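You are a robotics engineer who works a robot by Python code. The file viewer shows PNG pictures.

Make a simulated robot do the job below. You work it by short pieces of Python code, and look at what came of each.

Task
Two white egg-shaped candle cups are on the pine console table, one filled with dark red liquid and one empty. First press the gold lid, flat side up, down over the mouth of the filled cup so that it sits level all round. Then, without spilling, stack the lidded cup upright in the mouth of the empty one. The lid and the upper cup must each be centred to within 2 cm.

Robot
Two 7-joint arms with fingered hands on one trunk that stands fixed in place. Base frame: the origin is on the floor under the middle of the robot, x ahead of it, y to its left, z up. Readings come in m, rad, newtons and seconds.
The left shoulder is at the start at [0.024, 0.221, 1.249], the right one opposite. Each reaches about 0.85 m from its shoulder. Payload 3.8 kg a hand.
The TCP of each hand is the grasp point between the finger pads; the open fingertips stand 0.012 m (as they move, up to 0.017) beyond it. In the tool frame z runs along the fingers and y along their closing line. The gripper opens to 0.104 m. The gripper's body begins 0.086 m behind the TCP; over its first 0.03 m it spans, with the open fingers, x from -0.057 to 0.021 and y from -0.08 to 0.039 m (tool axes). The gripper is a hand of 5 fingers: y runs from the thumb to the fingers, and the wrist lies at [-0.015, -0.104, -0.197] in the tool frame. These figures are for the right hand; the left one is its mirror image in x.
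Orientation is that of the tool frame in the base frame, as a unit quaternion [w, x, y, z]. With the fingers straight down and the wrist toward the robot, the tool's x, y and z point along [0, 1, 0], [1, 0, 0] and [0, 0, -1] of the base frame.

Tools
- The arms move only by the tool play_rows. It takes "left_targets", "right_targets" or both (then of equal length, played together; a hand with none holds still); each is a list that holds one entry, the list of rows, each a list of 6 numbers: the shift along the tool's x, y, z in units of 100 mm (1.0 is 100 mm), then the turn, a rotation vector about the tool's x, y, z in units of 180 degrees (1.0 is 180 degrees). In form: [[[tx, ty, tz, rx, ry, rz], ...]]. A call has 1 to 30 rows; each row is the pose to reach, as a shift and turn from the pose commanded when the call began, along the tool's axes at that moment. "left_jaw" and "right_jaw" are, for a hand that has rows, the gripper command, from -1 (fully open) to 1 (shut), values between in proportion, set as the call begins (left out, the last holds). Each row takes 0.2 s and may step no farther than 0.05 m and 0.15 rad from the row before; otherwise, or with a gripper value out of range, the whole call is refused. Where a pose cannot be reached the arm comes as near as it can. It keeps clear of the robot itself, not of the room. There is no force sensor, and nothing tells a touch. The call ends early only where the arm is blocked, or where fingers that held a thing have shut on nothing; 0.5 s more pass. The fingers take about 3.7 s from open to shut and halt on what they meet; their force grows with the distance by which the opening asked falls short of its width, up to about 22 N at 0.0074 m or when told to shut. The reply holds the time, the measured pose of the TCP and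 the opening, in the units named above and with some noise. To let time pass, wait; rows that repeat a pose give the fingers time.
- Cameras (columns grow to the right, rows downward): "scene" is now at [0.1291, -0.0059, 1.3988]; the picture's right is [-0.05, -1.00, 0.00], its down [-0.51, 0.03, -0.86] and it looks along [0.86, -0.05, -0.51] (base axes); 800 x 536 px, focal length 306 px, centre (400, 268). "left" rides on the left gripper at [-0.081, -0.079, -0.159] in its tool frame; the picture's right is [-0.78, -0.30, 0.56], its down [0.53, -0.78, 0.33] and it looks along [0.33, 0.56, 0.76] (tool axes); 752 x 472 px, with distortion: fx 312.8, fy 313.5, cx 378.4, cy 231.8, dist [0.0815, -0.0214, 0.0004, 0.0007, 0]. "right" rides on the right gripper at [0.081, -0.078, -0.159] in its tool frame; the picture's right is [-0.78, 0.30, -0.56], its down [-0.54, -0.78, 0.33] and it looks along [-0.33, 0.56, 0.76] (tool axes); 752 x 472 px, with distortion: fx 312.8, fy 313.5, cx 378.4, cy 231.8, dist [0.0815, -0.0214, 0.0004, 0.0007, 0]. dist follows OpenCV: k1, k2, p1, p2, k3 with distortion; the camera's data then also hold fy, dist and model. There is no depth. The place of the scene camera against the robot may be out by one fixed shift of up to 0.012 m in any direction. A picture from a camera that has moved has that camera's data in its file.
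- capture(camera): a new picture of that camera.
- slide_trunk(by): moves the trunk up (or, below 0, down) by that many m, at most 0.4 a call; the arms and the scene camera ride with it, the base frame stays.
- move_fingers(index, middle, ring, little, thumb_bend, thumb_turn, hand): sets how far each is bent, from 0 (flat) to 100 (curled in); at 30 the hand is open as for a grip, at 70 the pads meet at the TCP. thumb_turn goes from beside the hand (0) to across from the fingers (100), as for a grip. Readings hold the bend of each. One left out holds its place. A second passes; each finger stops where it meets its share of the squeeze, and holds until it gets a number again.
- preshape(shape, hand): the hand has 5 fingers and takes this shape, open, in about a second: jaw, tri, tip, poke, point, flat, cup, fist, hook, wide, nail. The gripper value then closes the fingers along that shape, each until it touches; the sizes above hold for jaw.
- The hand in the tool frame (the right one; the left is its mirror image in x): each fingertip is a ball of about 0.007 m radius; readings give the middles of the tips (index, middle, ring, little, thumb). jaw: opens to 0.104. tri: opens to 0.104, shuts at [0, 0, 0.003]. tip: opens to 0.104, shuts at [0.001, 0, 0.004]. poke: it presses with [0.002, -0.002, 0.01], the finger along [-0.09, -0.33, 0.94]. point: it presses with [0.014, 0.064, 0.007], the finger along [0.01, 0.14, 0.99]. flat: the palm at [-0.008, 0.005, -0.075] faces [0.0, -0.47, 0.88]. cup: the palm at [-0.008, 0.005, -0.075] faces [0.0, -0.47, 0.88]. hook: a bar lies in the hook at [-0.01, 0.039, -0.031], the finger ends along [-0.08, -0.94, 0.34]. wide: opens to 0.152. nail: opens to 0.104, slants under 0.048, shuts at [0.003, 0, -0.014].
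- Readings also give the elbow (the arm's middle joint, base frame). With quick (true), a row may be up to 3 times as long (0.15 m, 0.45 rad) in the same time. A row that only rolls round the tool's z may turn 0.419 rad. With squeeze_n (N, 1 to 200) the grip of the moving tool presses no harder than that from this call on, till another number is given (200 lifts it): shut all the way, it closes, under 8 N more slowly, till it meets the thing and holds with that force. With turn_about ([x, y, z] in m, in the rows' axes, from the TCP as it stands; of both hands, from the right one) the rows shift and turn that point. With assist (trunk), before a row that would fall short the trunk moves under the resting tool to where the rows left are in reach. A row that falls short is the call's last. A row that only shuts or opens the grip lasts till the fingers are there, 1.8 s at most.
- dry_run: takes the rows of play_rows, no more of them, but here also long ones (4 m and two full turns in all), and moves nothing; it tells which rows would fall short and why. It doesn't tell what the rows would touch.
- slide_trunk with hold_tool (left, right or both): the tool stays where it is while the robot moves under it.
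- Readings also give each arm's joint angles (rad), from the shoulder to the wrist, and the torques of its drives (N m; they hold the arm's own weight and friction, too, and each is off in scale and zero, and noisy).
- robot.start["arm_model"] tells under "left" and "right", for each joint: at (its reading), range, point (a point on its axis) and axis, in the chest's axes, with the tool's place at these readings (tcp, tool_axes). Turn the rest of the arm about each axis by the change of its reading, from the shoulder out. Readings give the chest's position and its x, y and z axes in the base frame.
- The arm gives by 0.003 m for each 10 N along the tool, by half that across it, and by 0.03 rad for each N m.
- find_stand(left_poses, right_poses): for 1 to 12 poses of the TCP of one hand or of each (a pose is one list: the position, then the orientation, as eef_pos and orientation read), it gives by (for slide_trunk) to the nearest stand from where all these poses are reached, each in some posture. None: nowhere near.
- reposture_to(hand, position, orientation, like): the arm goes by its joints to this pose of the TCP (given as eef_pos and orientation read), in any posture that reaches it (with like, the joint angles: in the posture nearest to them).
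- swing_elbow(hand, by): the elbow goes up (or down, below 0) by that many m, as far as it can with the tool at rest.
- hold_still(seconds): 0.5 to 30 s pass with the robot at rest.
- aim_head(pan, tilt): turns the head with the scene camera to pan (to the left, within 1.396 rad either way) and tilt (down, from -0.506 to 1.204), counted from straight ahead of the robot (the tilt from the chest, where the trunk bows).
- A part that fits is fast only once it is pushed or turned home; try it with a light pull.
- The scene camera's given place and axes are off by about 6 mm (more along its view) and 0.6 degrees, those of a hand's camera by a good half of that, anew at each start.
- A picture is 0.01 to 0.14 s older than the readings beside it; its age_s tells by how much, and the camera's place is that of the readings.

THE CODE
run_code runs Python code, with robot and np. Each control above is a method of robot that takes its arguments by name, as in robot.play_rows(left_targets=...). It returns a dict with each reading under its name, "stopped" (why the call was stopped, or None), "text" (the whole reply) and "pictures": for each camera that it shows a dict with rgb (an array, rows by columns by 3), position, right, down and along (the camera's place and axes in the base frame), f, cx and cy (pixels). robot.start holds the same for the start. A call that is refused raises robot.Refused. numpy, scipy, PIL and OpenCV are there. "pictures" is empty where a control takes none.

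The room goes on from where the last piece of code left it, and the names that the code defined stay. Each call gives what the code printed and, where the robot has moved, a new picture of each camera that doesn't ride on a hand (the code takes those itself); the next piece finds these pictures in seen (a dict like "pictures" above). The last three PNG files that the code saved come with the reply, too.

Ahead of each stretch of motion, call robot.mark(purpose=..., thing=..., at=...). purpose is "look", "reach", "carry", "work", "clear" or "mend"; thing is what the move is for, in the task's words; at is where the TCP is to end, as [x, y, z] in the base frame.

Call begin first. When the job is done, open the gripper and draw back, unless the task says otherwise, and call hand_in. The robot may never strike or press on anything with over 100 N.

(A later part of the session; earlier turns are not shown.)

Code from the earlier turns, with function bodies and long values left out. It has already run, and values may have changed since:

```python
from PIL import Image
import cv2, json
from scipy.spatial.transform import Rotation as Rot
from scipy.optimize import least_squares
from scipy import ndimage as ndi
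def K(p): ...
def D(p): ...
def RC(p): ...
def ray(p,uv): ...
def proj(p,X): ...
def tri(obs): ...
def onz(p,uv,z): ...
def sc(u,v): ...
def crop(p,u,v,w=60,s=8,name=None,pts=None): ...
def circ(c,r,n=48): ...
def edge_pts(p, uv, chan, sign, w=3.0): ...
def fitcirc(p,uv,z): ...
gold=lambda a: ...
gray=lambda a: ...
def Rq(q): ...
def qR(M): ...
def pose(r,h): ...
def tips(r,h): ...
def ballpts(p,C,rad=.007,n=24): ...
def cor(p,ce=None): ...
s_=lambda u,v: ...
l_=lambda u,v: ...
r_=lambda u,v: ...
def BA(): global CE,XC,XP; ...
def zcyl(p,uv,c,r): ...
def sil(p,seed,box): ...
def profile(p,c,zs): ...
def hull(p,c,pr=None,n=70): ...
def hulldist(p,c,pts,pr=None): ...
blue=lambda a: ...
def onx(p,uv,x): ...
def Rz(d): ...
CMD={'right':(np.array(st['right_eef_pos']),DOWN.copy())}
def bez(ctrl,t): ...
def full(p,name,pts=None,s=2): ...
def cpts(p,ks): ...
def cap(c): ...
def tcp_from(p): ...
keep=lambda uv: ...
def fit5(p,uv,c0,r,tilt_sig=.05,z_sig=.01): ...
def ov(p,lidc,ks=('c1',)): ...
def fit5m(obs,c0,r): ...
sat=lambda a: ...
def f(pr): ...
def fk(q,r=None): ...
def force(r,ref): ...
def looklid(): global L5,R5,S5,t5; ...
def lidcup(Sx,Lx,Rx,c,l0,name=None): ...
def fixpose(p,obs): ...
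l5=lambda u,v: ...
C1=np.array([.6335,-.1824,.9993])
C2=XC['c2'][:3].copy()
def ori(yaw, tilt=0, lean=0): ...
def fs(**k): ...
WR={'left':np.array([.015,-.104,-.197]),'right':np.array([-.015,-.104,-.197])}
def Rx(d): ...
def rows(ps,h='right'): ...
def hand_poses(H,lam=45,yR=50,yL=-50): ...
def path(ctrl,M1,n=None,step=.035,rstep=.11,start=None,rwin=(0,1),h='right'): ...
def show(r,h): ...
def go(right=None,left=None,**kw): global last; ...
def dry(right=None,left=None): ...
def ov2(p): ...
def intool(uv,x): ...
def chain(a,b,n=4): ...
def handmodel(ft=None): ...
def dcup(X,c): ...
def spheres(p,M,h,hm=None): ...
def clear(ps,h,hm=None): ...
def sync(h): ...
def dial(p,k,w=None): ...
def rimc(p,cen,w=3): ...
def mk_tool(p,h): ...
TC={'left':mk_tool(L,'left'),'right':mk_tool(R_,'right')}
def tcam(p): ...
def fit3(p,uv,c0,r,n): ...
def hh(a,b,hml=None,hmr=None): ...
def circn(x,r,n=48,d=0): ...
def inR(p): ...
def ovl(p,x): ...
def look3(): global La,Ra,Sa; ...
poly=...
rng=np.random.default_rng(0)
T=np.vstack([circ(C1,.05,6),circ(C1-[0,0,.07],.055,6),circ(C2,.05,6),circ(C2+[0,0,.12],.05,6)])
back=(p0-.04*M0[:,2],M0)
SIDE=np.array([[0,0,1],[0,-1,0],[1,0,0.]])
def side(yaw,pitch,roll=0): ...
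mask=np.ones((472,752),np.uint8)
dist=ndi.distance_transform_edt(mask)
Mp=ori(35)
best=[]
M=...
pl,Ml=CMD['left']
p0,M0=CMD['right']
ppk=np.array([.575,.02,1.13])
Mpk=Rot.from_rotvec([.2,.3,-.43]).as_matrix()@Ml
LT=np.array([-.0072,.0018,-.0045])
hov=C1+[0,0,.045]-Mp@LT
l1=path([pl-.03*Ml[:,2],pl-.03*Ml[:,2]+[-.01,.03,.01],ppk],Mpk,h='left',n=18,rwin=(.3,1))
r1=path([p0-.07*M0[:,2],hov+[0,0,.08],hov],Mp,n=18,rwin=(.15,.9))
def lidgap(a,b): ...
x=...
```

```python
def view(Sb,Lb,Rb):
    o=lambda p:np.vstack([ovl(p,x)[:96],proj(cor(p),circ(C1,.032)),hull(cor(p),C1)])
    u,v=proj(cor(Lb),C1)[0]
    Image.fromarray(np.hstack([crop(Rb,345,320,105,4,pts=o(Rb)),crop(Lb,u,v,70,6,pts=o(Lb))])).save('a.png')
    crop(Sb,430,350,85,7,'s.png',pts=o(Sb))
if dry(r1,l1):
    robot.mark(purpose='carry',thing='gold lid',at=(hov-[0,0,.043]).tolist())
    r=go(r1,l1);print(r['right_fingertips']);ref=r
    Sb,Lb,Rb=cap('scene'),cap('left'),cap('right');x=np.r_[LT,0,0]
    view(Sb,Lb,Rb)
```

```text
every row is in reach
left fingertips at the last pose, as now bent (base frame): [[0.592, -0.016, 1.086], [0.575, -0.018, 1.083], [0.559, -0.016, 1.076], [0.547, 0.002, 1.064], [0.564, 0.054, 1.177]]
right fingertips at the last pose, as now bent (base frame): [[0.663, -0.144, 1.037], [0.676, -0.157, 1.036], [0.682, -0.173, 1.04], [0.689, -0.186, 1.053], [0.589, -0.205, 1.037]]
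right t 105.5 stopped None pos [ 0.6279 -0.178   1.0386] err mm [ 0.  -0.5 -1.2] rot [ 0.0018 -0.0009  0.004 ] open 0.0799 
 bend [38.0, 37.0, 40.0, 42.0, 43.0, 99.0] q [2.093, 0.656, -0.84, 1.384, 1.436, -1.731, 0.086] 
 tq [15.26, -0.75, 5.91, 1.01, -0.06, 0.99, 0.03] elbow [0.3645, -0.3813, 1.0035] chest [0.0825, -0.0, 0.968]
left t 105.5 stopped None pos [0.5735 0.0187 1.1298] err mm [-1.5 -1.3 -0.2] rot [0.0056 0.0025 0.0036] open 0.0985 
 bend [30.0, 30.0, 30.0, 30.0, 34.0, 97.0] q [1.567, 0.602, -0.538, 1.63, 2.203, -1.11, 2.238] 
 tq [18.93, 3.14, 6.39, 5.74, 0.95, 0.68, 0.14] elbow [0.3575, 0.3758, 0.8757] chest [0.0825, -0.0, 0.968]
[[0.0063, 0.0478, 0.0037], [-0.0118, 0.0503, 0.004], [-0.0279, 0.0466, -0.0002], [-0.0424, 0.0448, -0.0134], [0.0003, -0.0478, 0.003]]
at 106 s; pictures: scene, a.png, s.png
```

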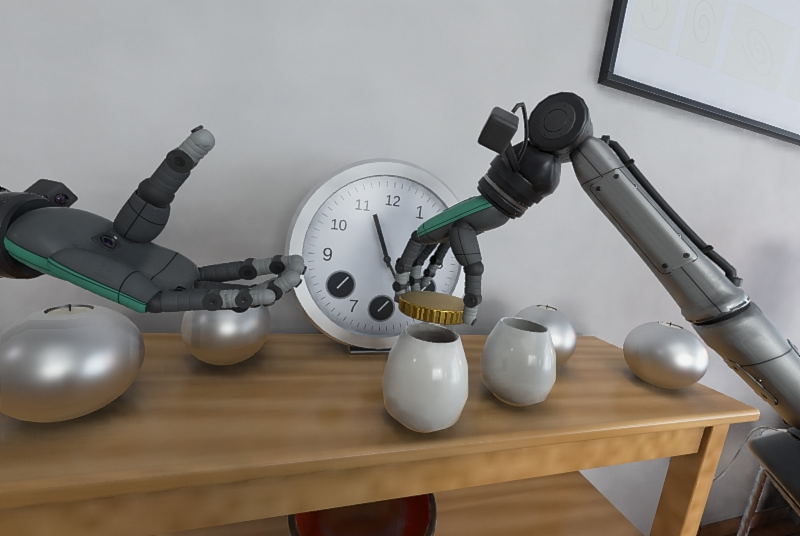

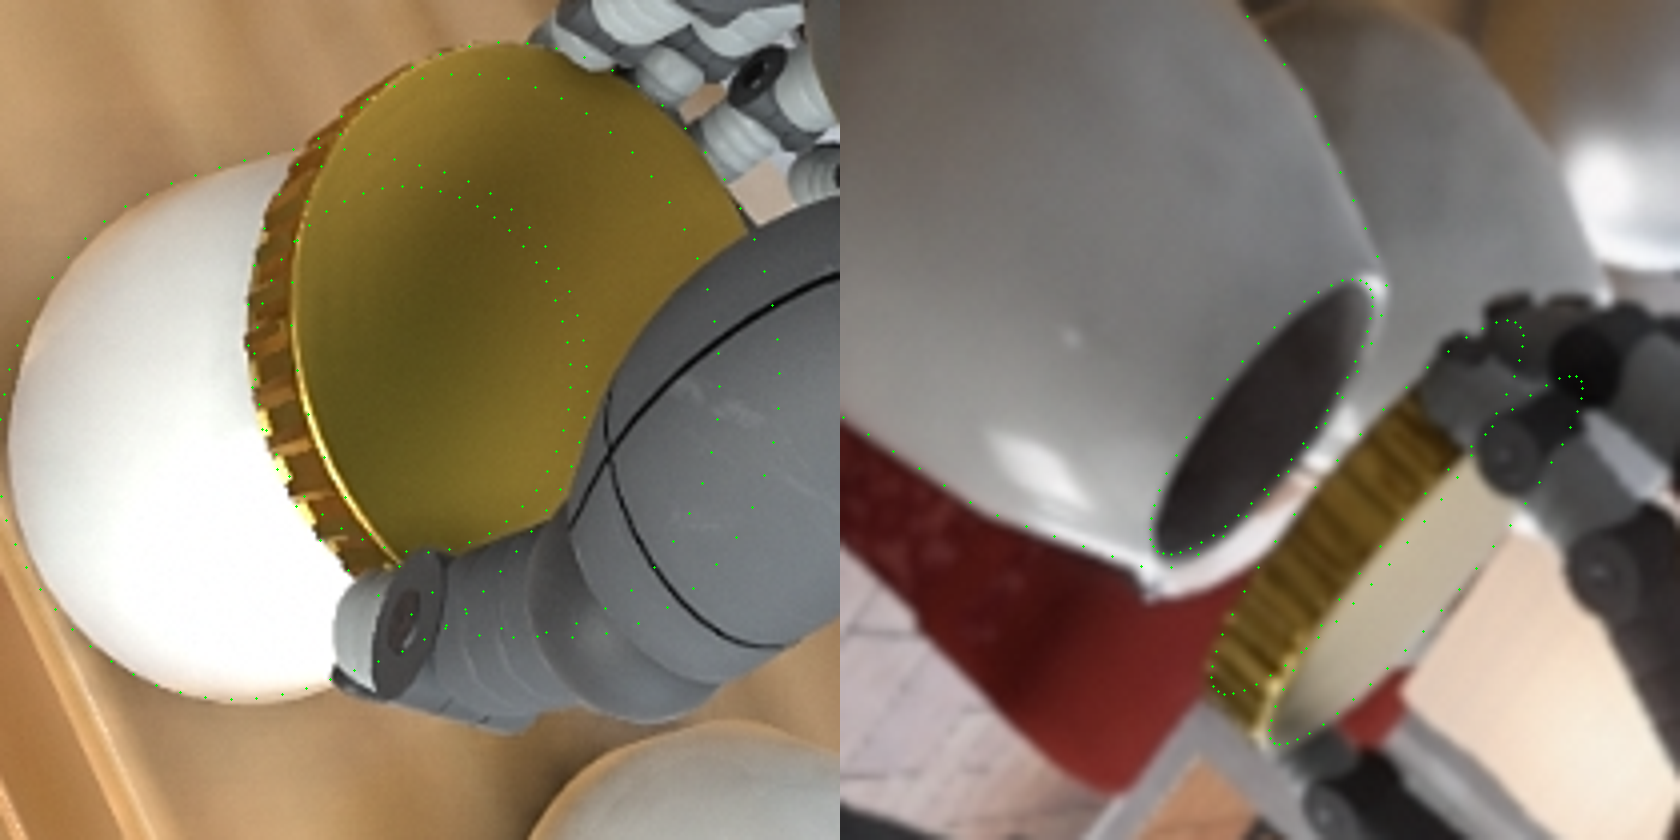

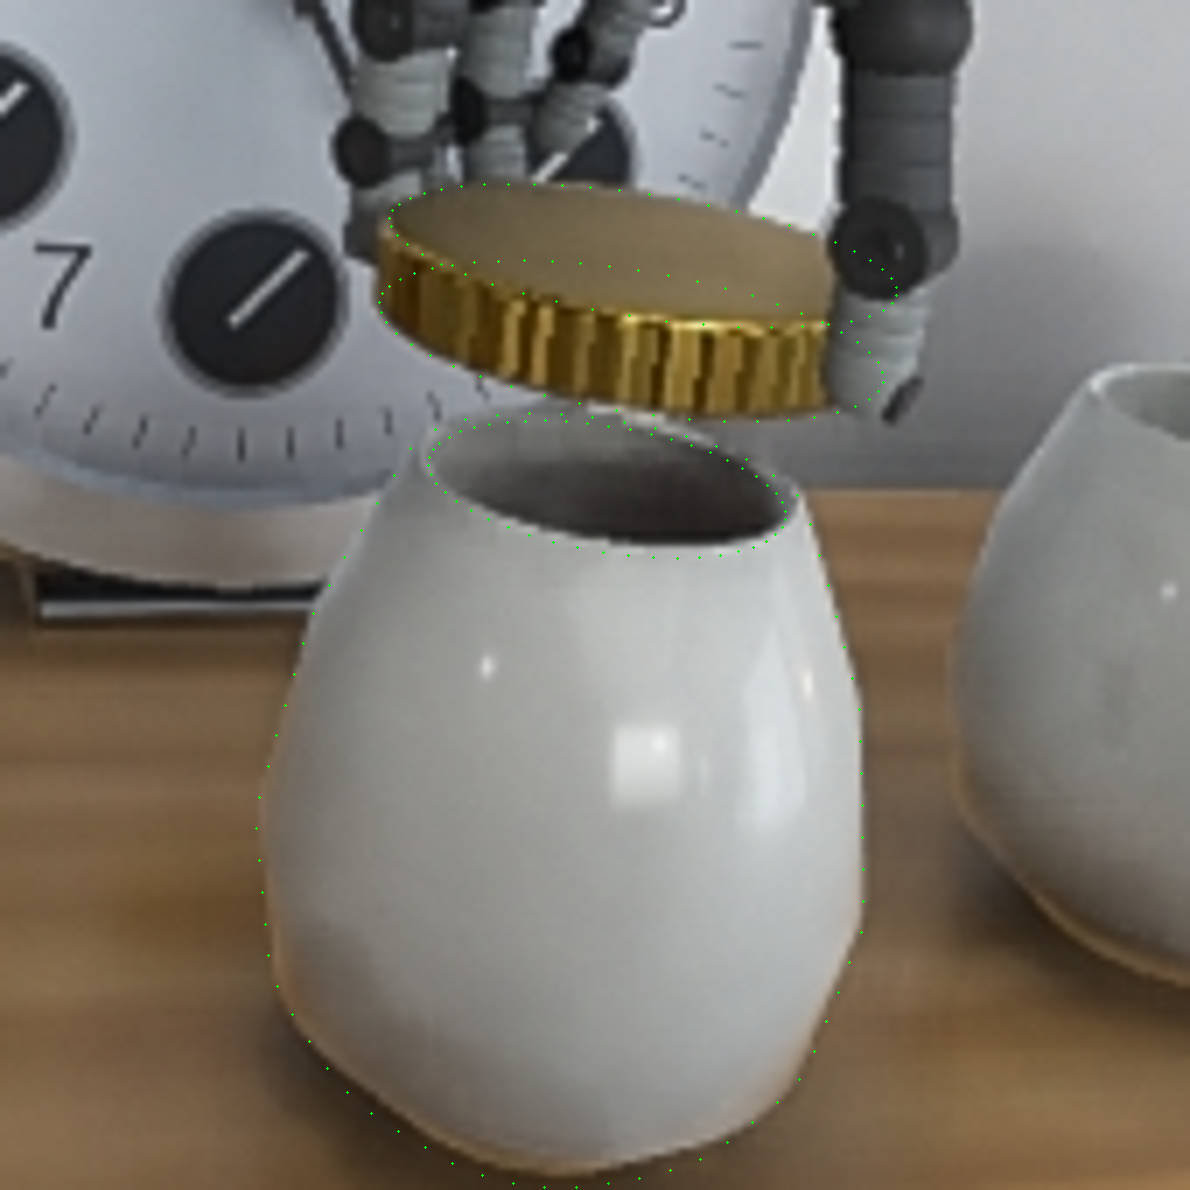

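```python
u,v=proj(cor(Lb),C1)[0];oL=np.array([int(u)-70,int(v)-70])
sT=np.array([(385,222),(410,195),(470,183),(560,182),(650,190),(740,205),(820,230),(430,262),(500,292),(600,314),(700,323),(800,323)])/7+[345,265]
sB=np.array([(380,305),(420,345),(500,381),(600,405),(700,416),(800,416)])/7+[345,265]
lT=(np.array([(1470,458),(1410,515),(1360,578),(1315,645),(1278,710),(1272,745),(1330,718),(1400,662),(1450,605),(1500,540)])-[840,0])/6+oL
lB=(np.array([(1410,385),(1350,450),(1290,520),(1240,595),(1207,660)])-[840,0])/6+oL
rT=edge_pts(Rb,proj(tcam(Rb),circ(LT,.0445,60)),gold,-1,2);rT=rT[((rT[:,0]<368)&(rT[:,1]<352))|((rT[:,0]>398)&(rT[:,1]<266))]
print('in tool',fit5m([(tcam(Rb),rT)],LT,.0445))
def pdist(q,X,pts):
    uv=proj(q,X);A=uv;B=np.roll(uv,-1,0);d=B-A
    t=np.clip(((pts[:,None]-A)*d).sum(2)/(d*d).sum(1),0,1);e=pts[:,None]-(A+t[...,None]*d);n=np.linalg.norm(e,axis=2);i=n.argmin(1);j=np.arange(len(pts))
    return n[j,i]*np.sign(e[j,i,0]*d[i,1]-e[j,i,1]*d[i,0])
def rimpts(p,cen):
    q=cor(p);uv=proj(q,circ(cen,.032));uv=uv+(rimc(p,cen)-proj(q,cen)[0]);return edge_pts(p,uv,gray,1,1.2)
sR,lR=rimpts(Sb,C1),rimpts(Lb,C1)
sH=edge_pts(Sb,hull(cor(Sb),C1),gray,-1,2.5);sH=sH[(sH[:,1]>355)&(sH[:,1]<400)]
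rH=edge_pts(Rb,hull(cor(Rb),C1),gray,-1,4);rH=rH[rH[:,0]<310]
qs=[cor(Sb),cor(Lb),cor(Rb)]
def f(y):
    Q=[dict(q,position=q['position']+y[5+3*i:8+3*i]) for i,q in enumerate(qs)]
    top=circn(y[:5],.0445,120);bot=circn(y[:5],.0452,120,-.0153);rim=circ(C1,.032,120)
    return np.r_[y[5:]/.0015,np.r_[pdist(Q[0],top,sT),pdist(Q[0],bot,sB),pdist(Q[1],top,lT),pdist(Q[1],bot,lB),pdist(Q[2],top,rT),pdist(Q[0],rim,sR),pdist(Q[1],rim,lR),hulldist(Q[0],C1,sH),hulldist(Q[2],C1,rH)/2]/.5]
o=least_squares(f,np.r_[C1+[0,0,.044],np.zeros(11)],loss='soft_l1',x_scale=.001)
print((o.x[:3]-C1)*1e3,o.x[3:5],o.x[5:]*1e3,np.sqrt(np.diag(np.linalg.inv(o.jac.T@o.jac)))[:5],o.cost);lidx=o.x[:5].copy()
```

```text
in tool (array([-0.0071,  0.0015, -0.0041,  0.0133, -0.0047]), array([0.0008, 0.0015, 0.0029, 0.012 , 0.0253]), np.float64(5.459222650024861))
[-1.3008  0.8965 43.2812] [-0.0021  0.0008] [-1.765   0.5835 -0.9431  0.7024 -0.278  -1.345  -1.3086  1.1575 -0.3155] [0.0004 0.0002 0.0002 0.0048 0.0048] 57.52782778011457
at 106 s; pictures: none, as the robot has not moved
```

```python
ps0=CMD['right'][0]+[.0012,-.0009,-.0405]
r=go(path([ps0+[0,0,.02],ps0],Mp,n=7));print(force(r,ref))
def meas(name=None):
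    ims=[cap('scene') for i in range(3)];p=ims[0];a=np.mean([q['rgb'].astype(float) for q in ims],0);p=dict(p,rgb=a.astype(np.uint8))
    def ve(ch,us,v0,v1,sg):
        out=[]
        for u in us:
            s=np.arange(v0,v1,.05);g=sg*ndi.gaussian_filter1d(ndi.map_coordinates(ch,[s-.5,np.full_like(s,u)],order=3),14,order=1);out.append(s[g.argmax()])
        return np.mean(out)
    b=a[...,2]
    m=dict(lid_lo=ve(b,range(415,450,2),335,356,1),lid_loL=ve(b,range(408,418),332,356,1),lid_loR=ve(b,range(444,454),337,357,1),lid_left=ve(b.T,range(327,333),388,402,-1),
           cup_lo=ve(a.mean(-1),range(416,434),426,438,-1),cup_left=ve(b.T,range(372,392,2),378,389,1),cup_right=ve(b.T,range(368,392,2),462,474,-1),stand=ve(b,range(356,380,2),347,354,1))
    print({k:round(float(v),2) for k,v in m.items()},'lid-cup',round(m['lid_lo']-m['cup_lo'],2),'cup-stand',round(m['cup_lo']-m['stand'],2))
    return p
Sb=meas();Lb,Rb=cap('left'),cap('right');view(Sb,Lb,Rb);seat0=(Sb,Lb,Rb);ref0=r
```

```text
right t 107.3 stopped None pos [ 0.6291 -0.1775  1.0011] err mm [0.  0.9 1.8] rot [ 0.0018 -0.0009  0.004 ] open 0.0799 
 bend [38.0, 37.0, 40.0, 42.0, 43.0, 99.0] q [1.988, 0.714, -0.833, 1.491, 1.426, -1.672, 0.105] 
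 tq [14.86, 0.27, 5.9, 1.17, -0.11, 1.03, 0.02] elbow [0.3534, -0.3941, 0.9755] chest [0.0825, 0.0001, 0.968]
[ 0.1911 -0.2518 -0.0507]
{'lid_lo': 348.95, 'lid_loL': 351.96, 'lid_loR': 356.16, 'lid_left': 393.02, 'cup_lo': 432.31, 'cup_left': 382.65, 'cup_right': 468.13, 'stand': 350.8} lid-cup -83.36 cup-stand 81.51
at 107 s; pictures: scene, a.png, s.png
```

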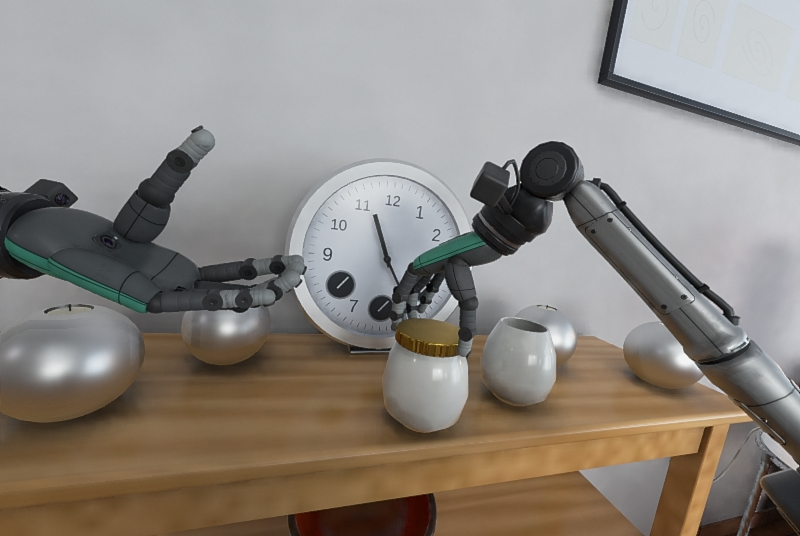

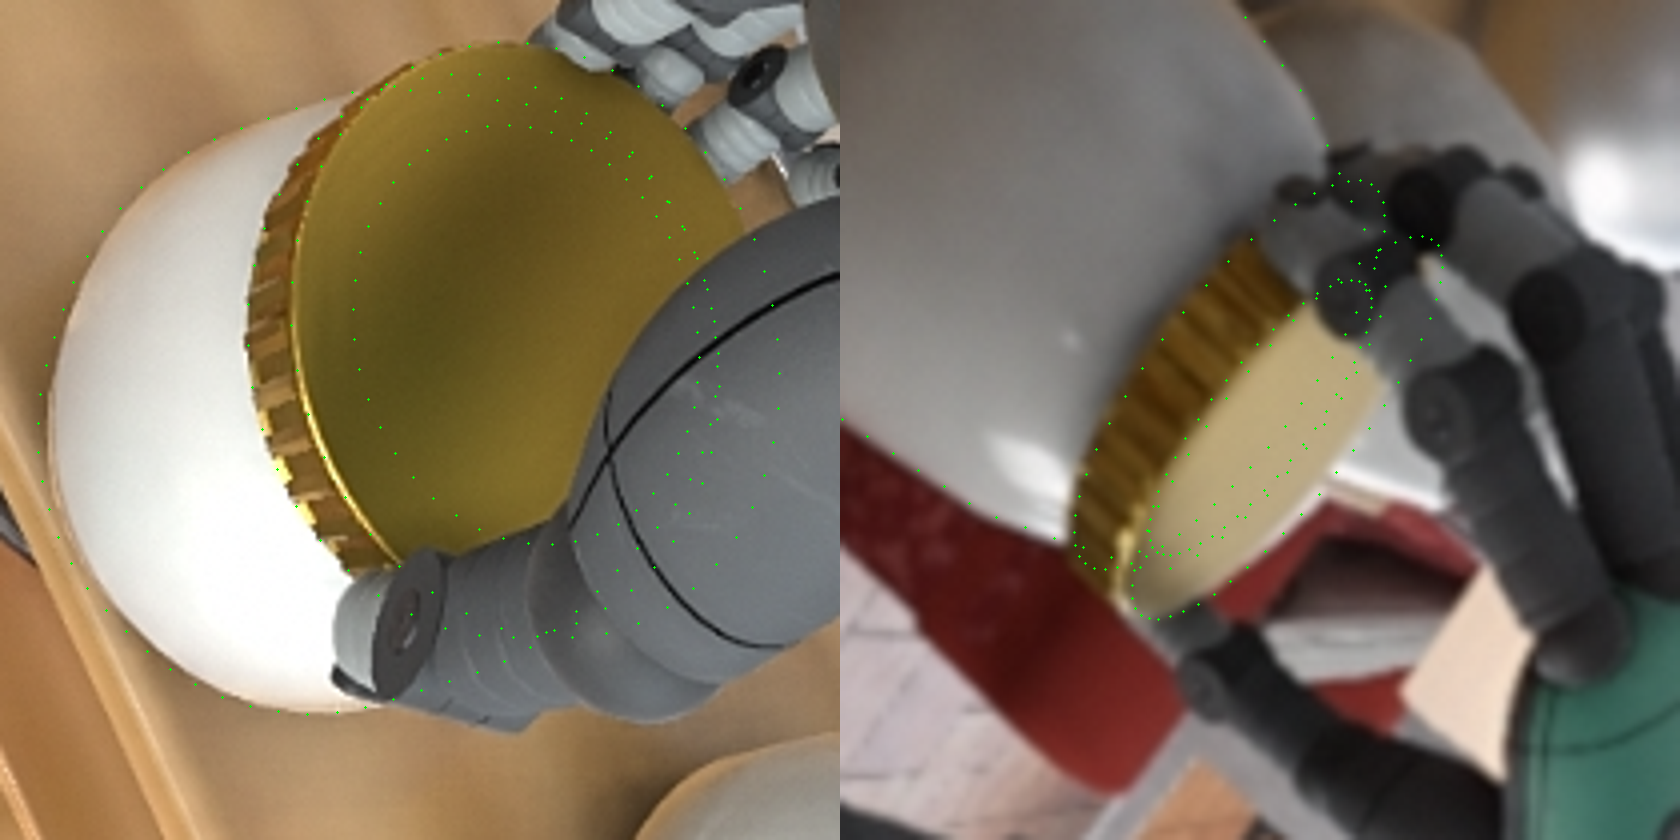

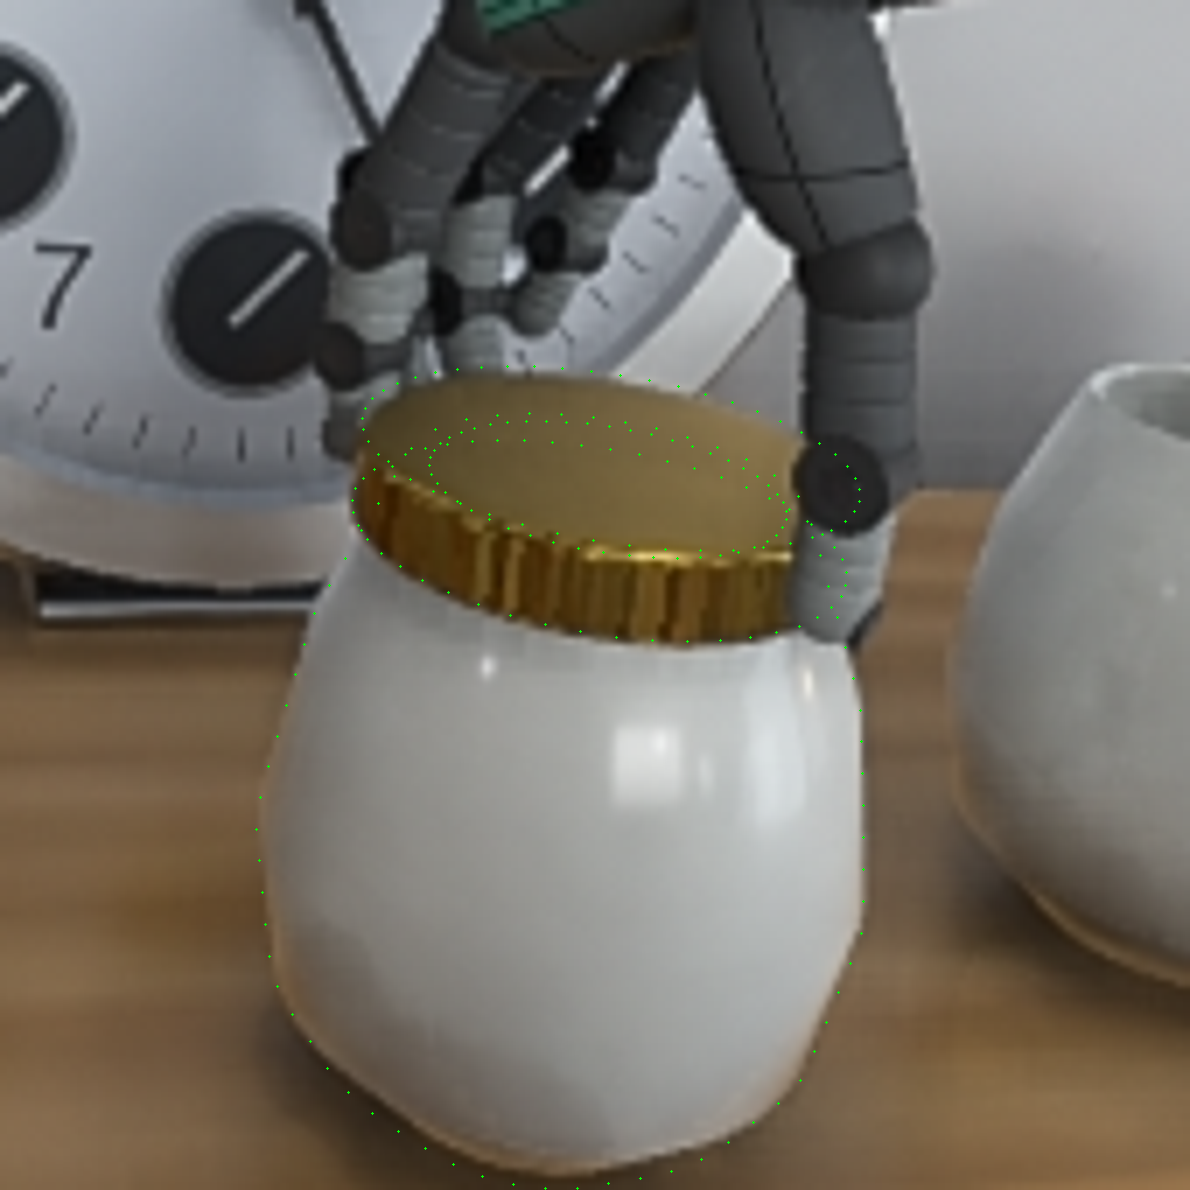

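```python
def meas(p=None):
    if p is None:
        ims=[cap('scene') for i in range(3)];p=dict(ims[0],rgb=np.mean([q['rgb'].astype(float) for q in ims],0).round().astype(np.uint8))
    a=p['rgb'].astype(float)
    def ve(ch,us,v0,v1,sg):
        out=[]
        for u in us:
            s=np.arange(v0,v1,.05);g=sg*ndi.gaussian_filter1d(ndi.map_coordinates(ch[:,u],[s-.5],order=3),14,order=1);out.append(s[g.argmax()])
        return np.mean(out)
    b=a[...,2]
    m=dict(lid_lo=ve(b,range(422,444),350,366,1),lid_loL=ve(b,range(404,414),342,360,1),lid_loR=ve(b,range(446,455),351,366,1),lid_left=ve(b.T,range(334,339),391,402,-1),
           cup_lo=ve(a.mean(-1),range(416,434),426,438,-1),cup_left=ve(b.T,range(372,392,2),378,389,1),cup_right=ve(b.T,range(368,392,2),462,474,-1),stand=ve(b,range(356,380,2),347,355,1))
    print({k:round(float(v),2) for k,v in m.items()},'lid-cup',round(m['lid_lo']-m['cup_lo'],2),'cup-stand',round(m['cup_lo']-m['stand'],2))
    return p
meas(seat0[0])
robot.mark(purpose='work',thing='gold lid',at=(ps0-[0,0,.002]).tolist())
ps0=ps0+[0,-.0012,0]
r=go(path([ps0+[0,0,-.008]],Mp,n=4));print(force(r,ref0),r['right_fingertips'])
Sb=meas();Lb,Rb=cap('left'),cap('right');view(Sb,Lb,Rb);seat1=(Sb,Lb,Rb)
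```

```text
{'lid_lo': 356.51, 'lid_loL': 350.25, 'lid_loR': 356.89, 'lid_left': 395.28, 'cup_lo': 432.31, 'cup_left': 382.65, 'cup_right': 468.13, 'stand': 350.8} lid-cup -75.8 cup-stand 81.51
right t 108.3 stopped None pos [ 0.6287 -0.1774  0.9977] err mm [-0.4  2.2  6.4] rot [ 0.0062 -0.0055  0.004 ] open 0.0792 
 bend [38.0, 36.0, 40.0, 42.0, 44.0, 99.0] q [1.977, 0.719, -0.831, 1.499, 1.424, -1.663, 0.103] 
 tq [9.52, 1.3, 2.82, 0.82, -0.32, -0.22, -0.13] elbow [0.3535, -0.396, 0.9764] chest [0.0831, -0.0006, 0.969]
[-0.5365 -1.6499 -9.1064] [[0.0062, 0.0489, 0.0036], [-0.0109, 0.051, 0.004], [-0.0279, 0.0466, -0.0002], [-0.0424, 0.0448, -0.0134], [0.0004, -0.0467, 0.0026]]
{'lid_lo': 358.35, 'lid_loL': 352.16, 'lid_loR': 358.73, 'lid_left': 395.3, 'cup_lo': 432.54, 'cup_left': 383.22, 'cup_right': 468.15, 'stand': 351.33} lid-cup -74.19 cup-stand 81.22
at 108 s; pictures: scene, a.png, s.png
```

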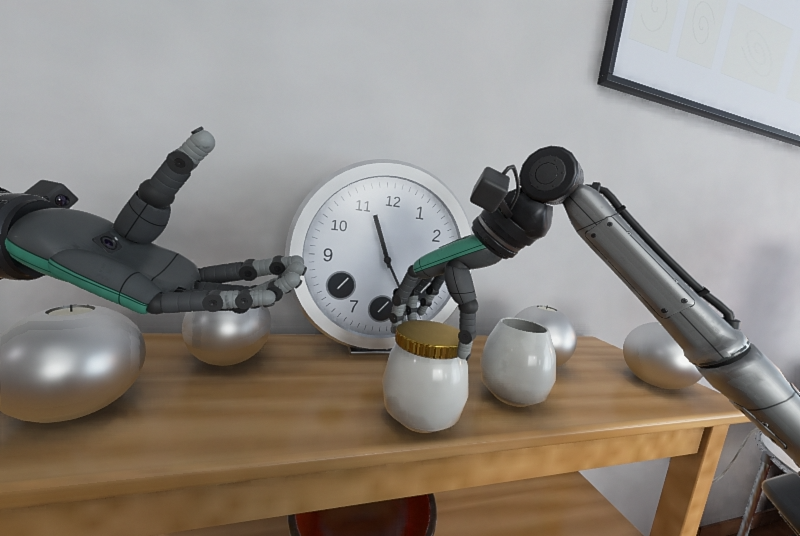

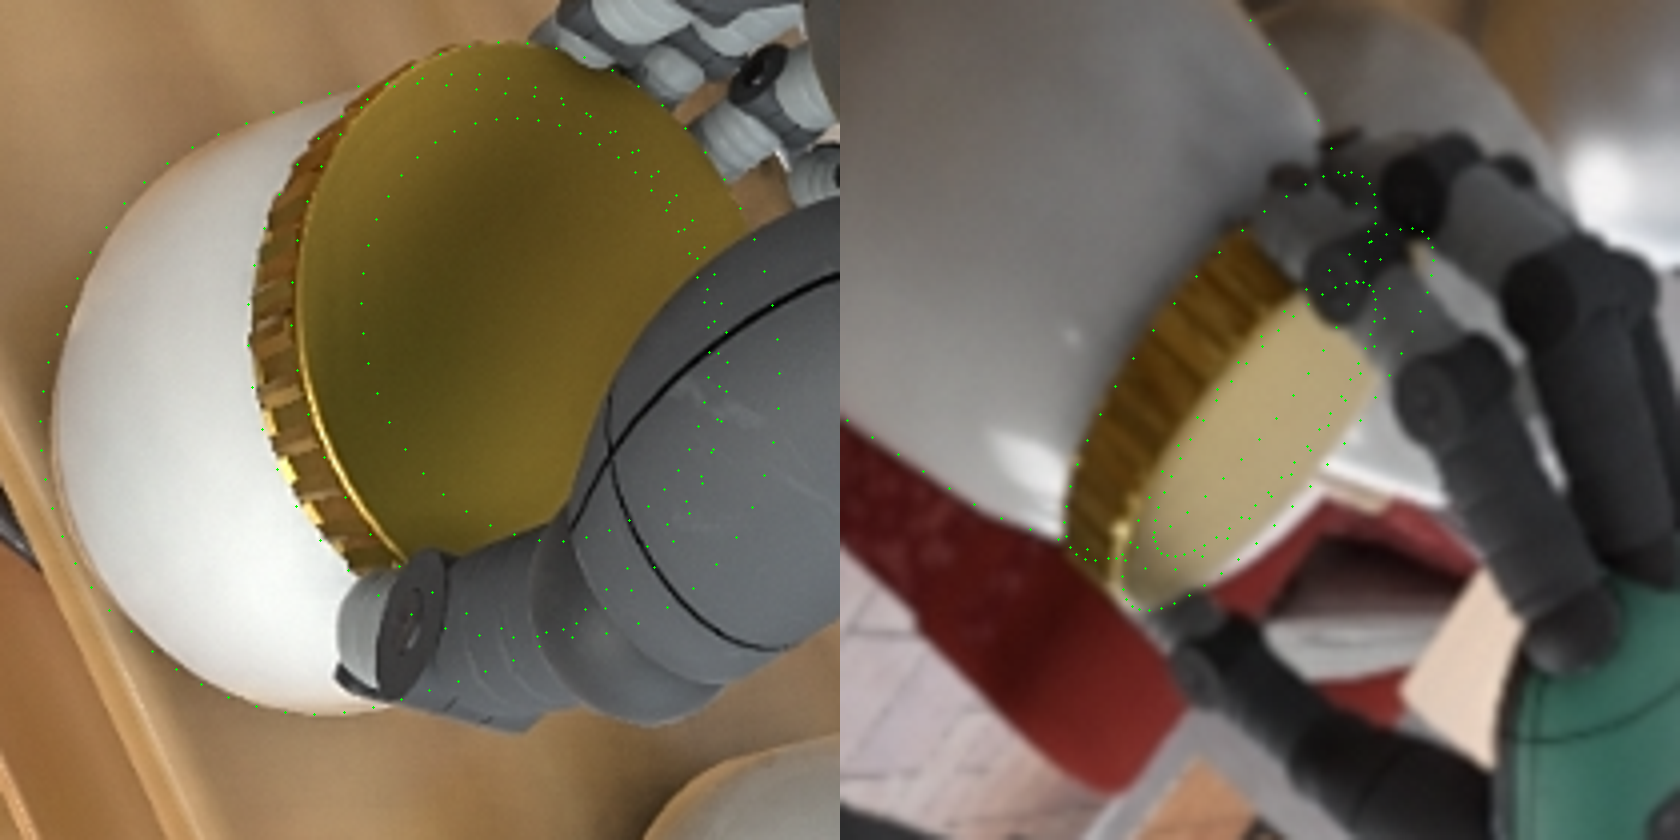

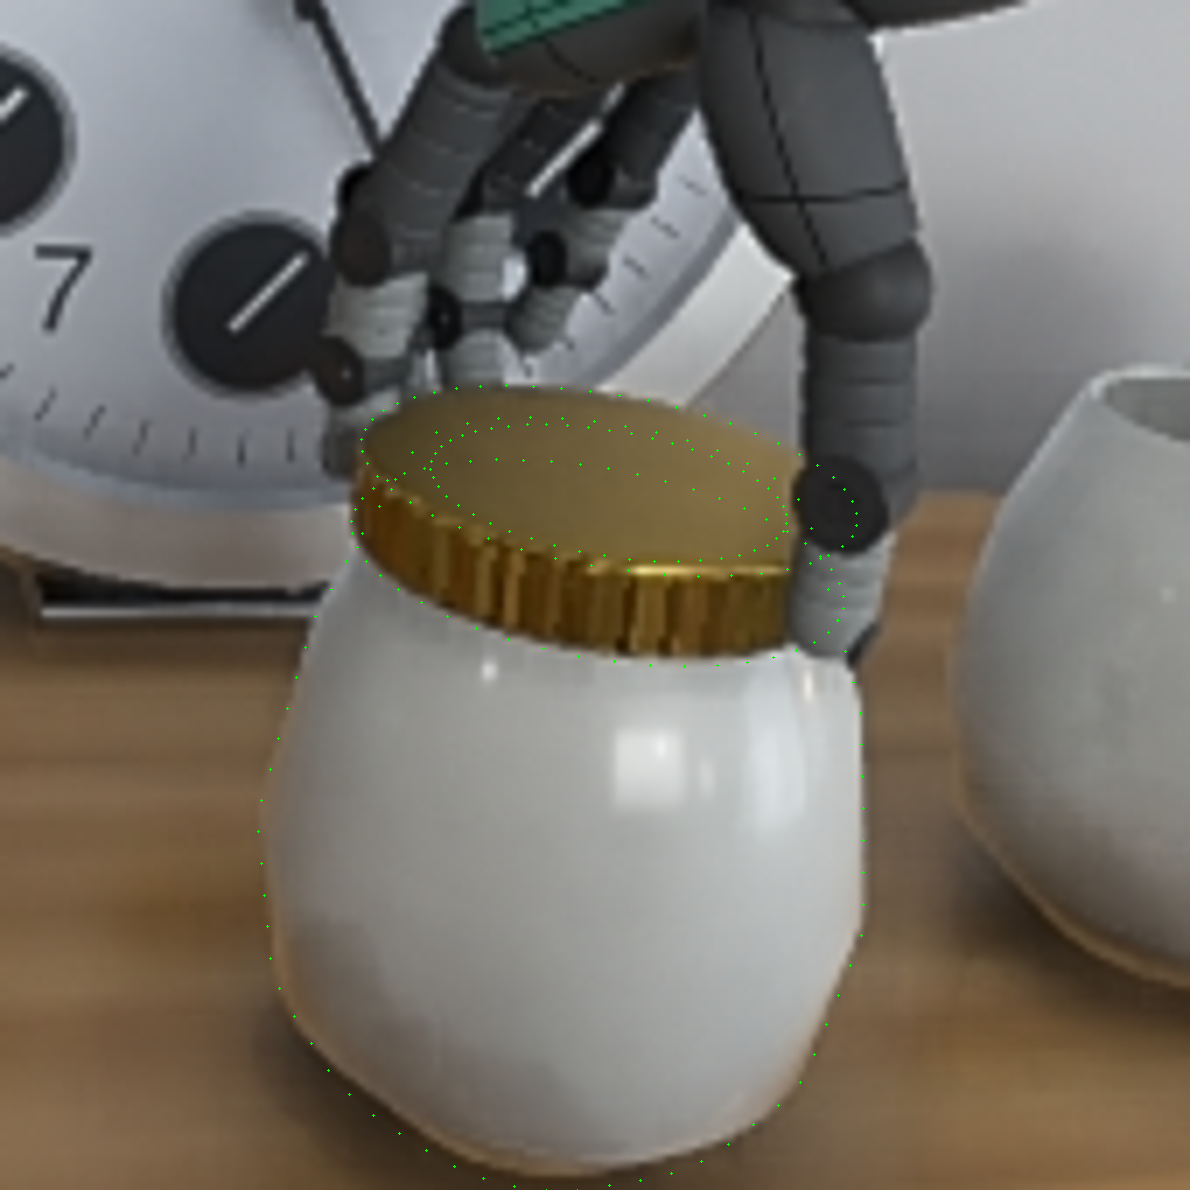

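```python
r=go(path([ps0+[0,0,-.0125]],Mp,n=3)+[(ps0+[0,0,-.0125],Mp)]*2);print(force(r,ref0),r['right_fingertips'])
Sb=meas();Lb,Rb=cap('left'),cap('right');view(Sb,Lb,Rb);seat2=(Sb,Lb,Rb)
def lidfit(Sx,Lx,l0=(0,0,.003)):
    qs=[cor(Sx),cor(Lx)];y0=np.r_[C1+l0,np.zeros(8)]
    for it in range(2):
        ob=[]
        for i,q in enumerate(qs):
            Q=dict(q,position=q['position']+y0[5+3*i:8+3*i]);w=(2.5,1.5)[it]
            X=circn(y0[:5],.0452,90,-.0153);v=(Q['position']-C1)[:2];v/=np.linalg.norm(v);d=(X[:,:2]-y0[:2])/.0452
            az=np.degrees(np.arctan2(d[:,1],d[:,0]))%360;free=((az>62)&(az<203))|((az>238)&(az<350))
            B=edge_pts(Q,proj(Q,X),lambda a:a[...,2],1,w)[(d@v>.2)&free]
            Tt=edge_pts(Q,proj(Q,circn(y0[:5],.0445,90)),lambda a:a[...,2],-1,w)[(d@v>.3)&free]
            Tf=edge_pts(Q,proj(Q,circn(y0[:5],.0445,90)),lambda a:a[...,0]-a[...,2],-1,w)[(d@v<.1)&((az>255)&(az<330) if i==1 else (az>310)|(az<65))]
            Hh=edge_pts(Q,hull(Q,C1,n=100),lambda a:a[...,2],-1,w)
            zz=np.array([np.interp(0,[0],[Q['position'][2]+k[2]*((C1-Q['position'])[:2]@k[:2])/(k[:2]@k[:2])]) for k in ray(Q,Hh)])
            ob.append((B,np.vstack([Tt,Tf]),Hh[(zz<.972)&(zz>.9)]))
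        def f(y):
            top=circn(y[:5],.0445,120);bot=circn(y[:5],.0452,120,-.0153);res=[y[5:]/.0015]
            for i,(q,(B,Tt,Hh)) in enumerate(zip(qs,ob)):
                Q=dict(q,position=q['position']+y[5+3*i:8+3*i]);res+=[pdist(Q,bot,B)/.4,pdist(Q,top,Tt)/.4,hulldist(Q,C1,Hh)/.4]
            return np.concatenate(res)
        o=least_squares(f,y0,loss='cauchy',x_scale=.001);y0=o.x
    print('lid-cup mm',((y0[:3]-C1)*1e3).round(1),'tilt',y0[3:5],'cams',(y0[5:]*1e3).round(1),round(o.cost))
for s in (seat0,seat1,seat2):lidfit(*s[:2])
```

```text
right t 109.4 stopped None pos [ 0.6281 -0.1779  0.9973] err mm [-1.   1.7 10.5] rot [ 0.0052 -0.0117  0.004 ] open 0.0793 
 bend [38.0, 36.0, 39.0, 42.0, 44.0, 99.0] q [1.972, 0.724, -0.827, 1.506, 1.422, -1.66, 0.105] 
 tq [6.56, 0.46, -0.27, 0.39, -0.04, -1.4, -0.14] elbow [0.3509, -0.3999, 0.9724] chest [0.0829, 0.0009, 0.9695]
[ -2.3508  -1.6882 -17.0426] [[0.0062, 0.0489, 0.0036], [-0.0109, 0.051, 0.004], [-0.0279, 0.0466, -0.0002], [-0.0424, 0.0448, -0.0134], [0.0004, -0.0467, 0.0026]]
{'lid_lo': 358.55, 'lid_loL': 352.25, 'lid_loR': 358.87, 'lid_left': 395.37, 'cup_lo': 432.54, 'cup_left': 383.08, 'cup_right': 468.08, 'stand': 351.5} lid-cup -73.98 cup-stand 81.04
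lid-cup mm [ 1.6 -1.6  1.9] tilt [-0.0103 -0.0093] cams [-3.   1.1 -1.2  0.3  0.  -2.1] 73
lid-cup mm [ 1.9 -1.2  0.1] tilt [-0.0049 -0.0071] cams [-3.1  1.3 -1.1  0.1 -0.1 -1.1] 69
lid-cup mm [ 1.6 -1.1  0.3] tilt [ 0.0014 -0.0038] cams [-3.   1.4 -1.2 -0.3 -0.1 -1.5] 78
at 109 s; pictures: scene, a.png, s.png
```

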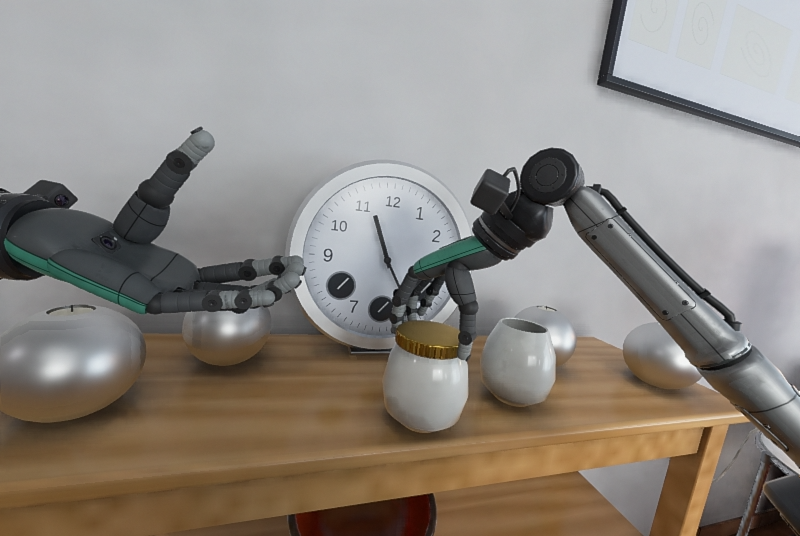

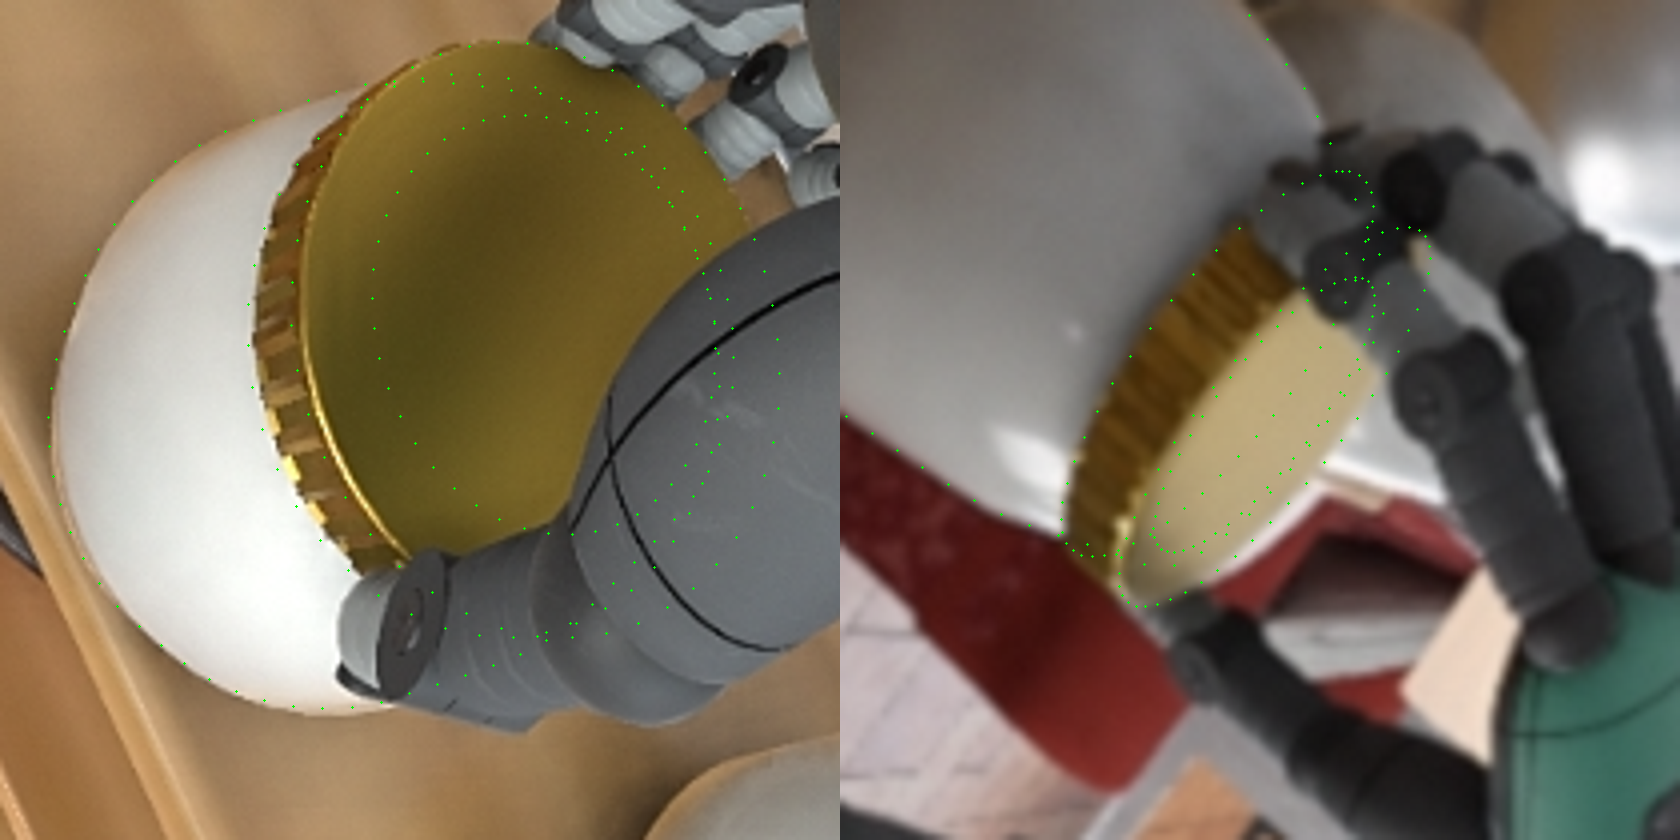

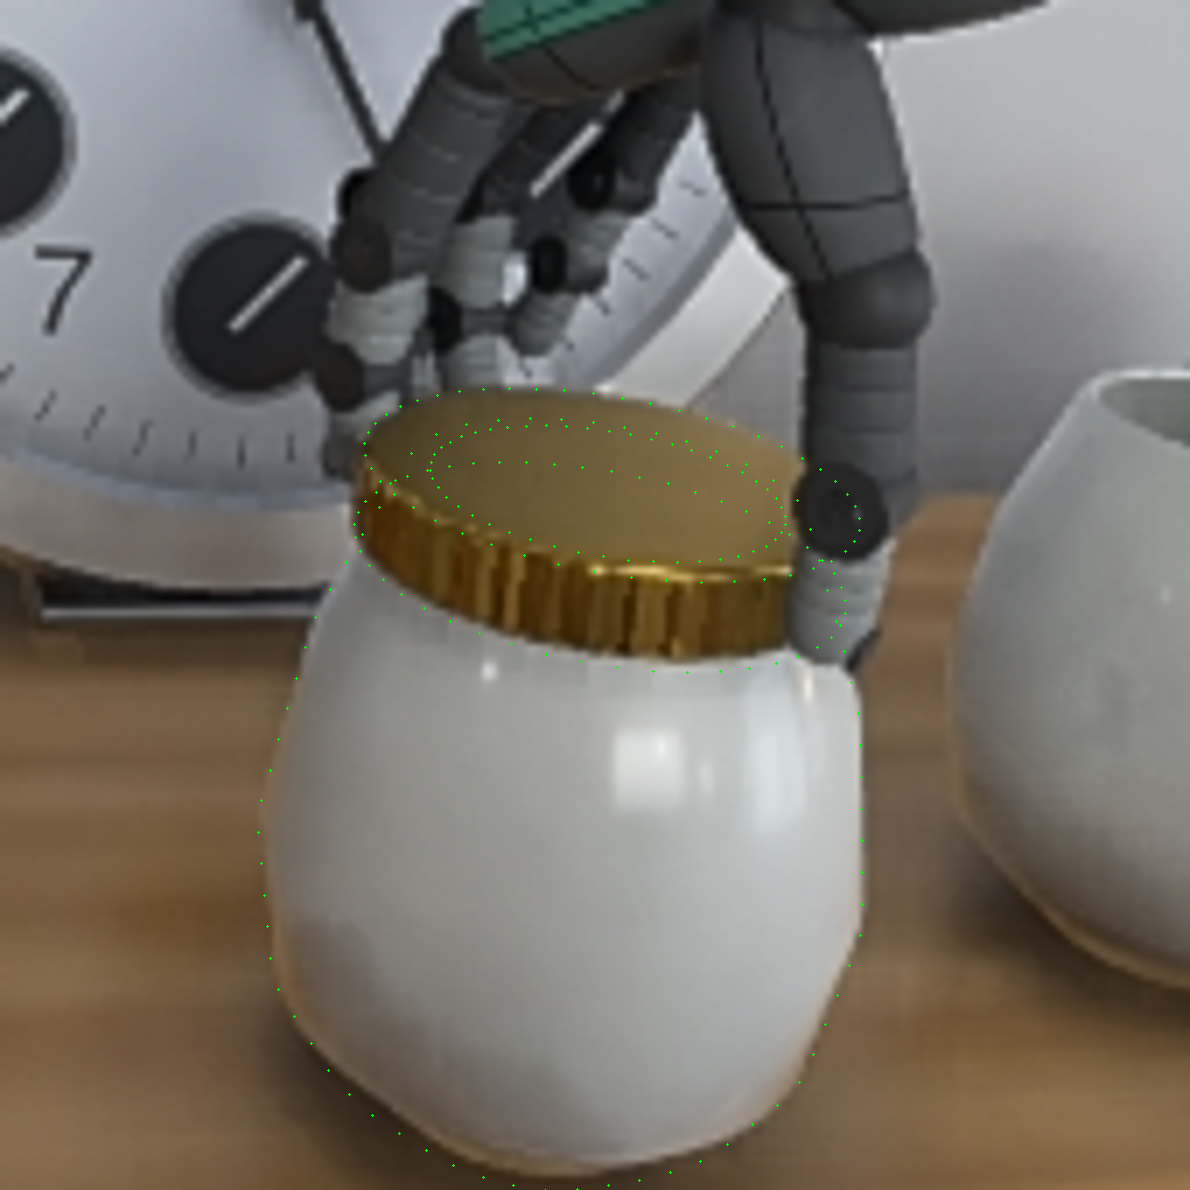

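```python
r=go(path([ps0+[0,0,-.0012]],Mp,n=6));print(force(r,ref0),r['right_fingertips'])
Sb=meas();Lb,Rb=cap('left'),cap('right');seat3=(Sb,Lb,Rb);lidfit(Sb,Lb)
Image.fromarray(np.hstack([crop(seat2[0],430,370,70,6),crop(Sb,430,370,70,6)])).save('s.png')
```

```text
right t 111.2 stopped None pos [ 0.628  -0.1793  0.9987] err mm [-1.1  0.3  0.6] rot [ 0.0035 -0.0018  0.004 ] open 0.0789 
 bend [39.0, 37.0, 40.0, 42.0, 43.0, 99.0] q [1.979, 0.719, -0.826, 1.497, 1.424, -1.672, 0.103] 
 tq [14.48, -0.19, 6.0, 1.09, -0.06, 0.88, 0.05] elbow [0.3532, -0.3958, 0.9724] chest [0.0848, 0.0007, 0.9689]
[-0.5549 -0.1037 -0.2282] [[0.0072, 0.0487, 0.0037], [-0.0109, 0.051, 0.004], [-0.0279, 0.0466, -0.0002], [-0.0424, 0.0448, -0.0134], [-0.0002, -0.0479, 0.0025]]
{'lid_lo': 357.86, 'lid_loL': 351.2, 'lid_loR': 358.62, 'lid_left': 396.71, 'cup_lo': 432.32, 'cup_left': 382.83, 'cup_right': 468.28, 'stand': 350.73} lid-cup -74.46 cup-stand 81.6
lid-cup mm [ 1.1 -3.   0.2] tilt [-0.0064 -0.0084] cams [-2.7  1.2 -1.2 -0.6  0.6 -1.3] 72
at 111 s; pictures: scene, s.png
```

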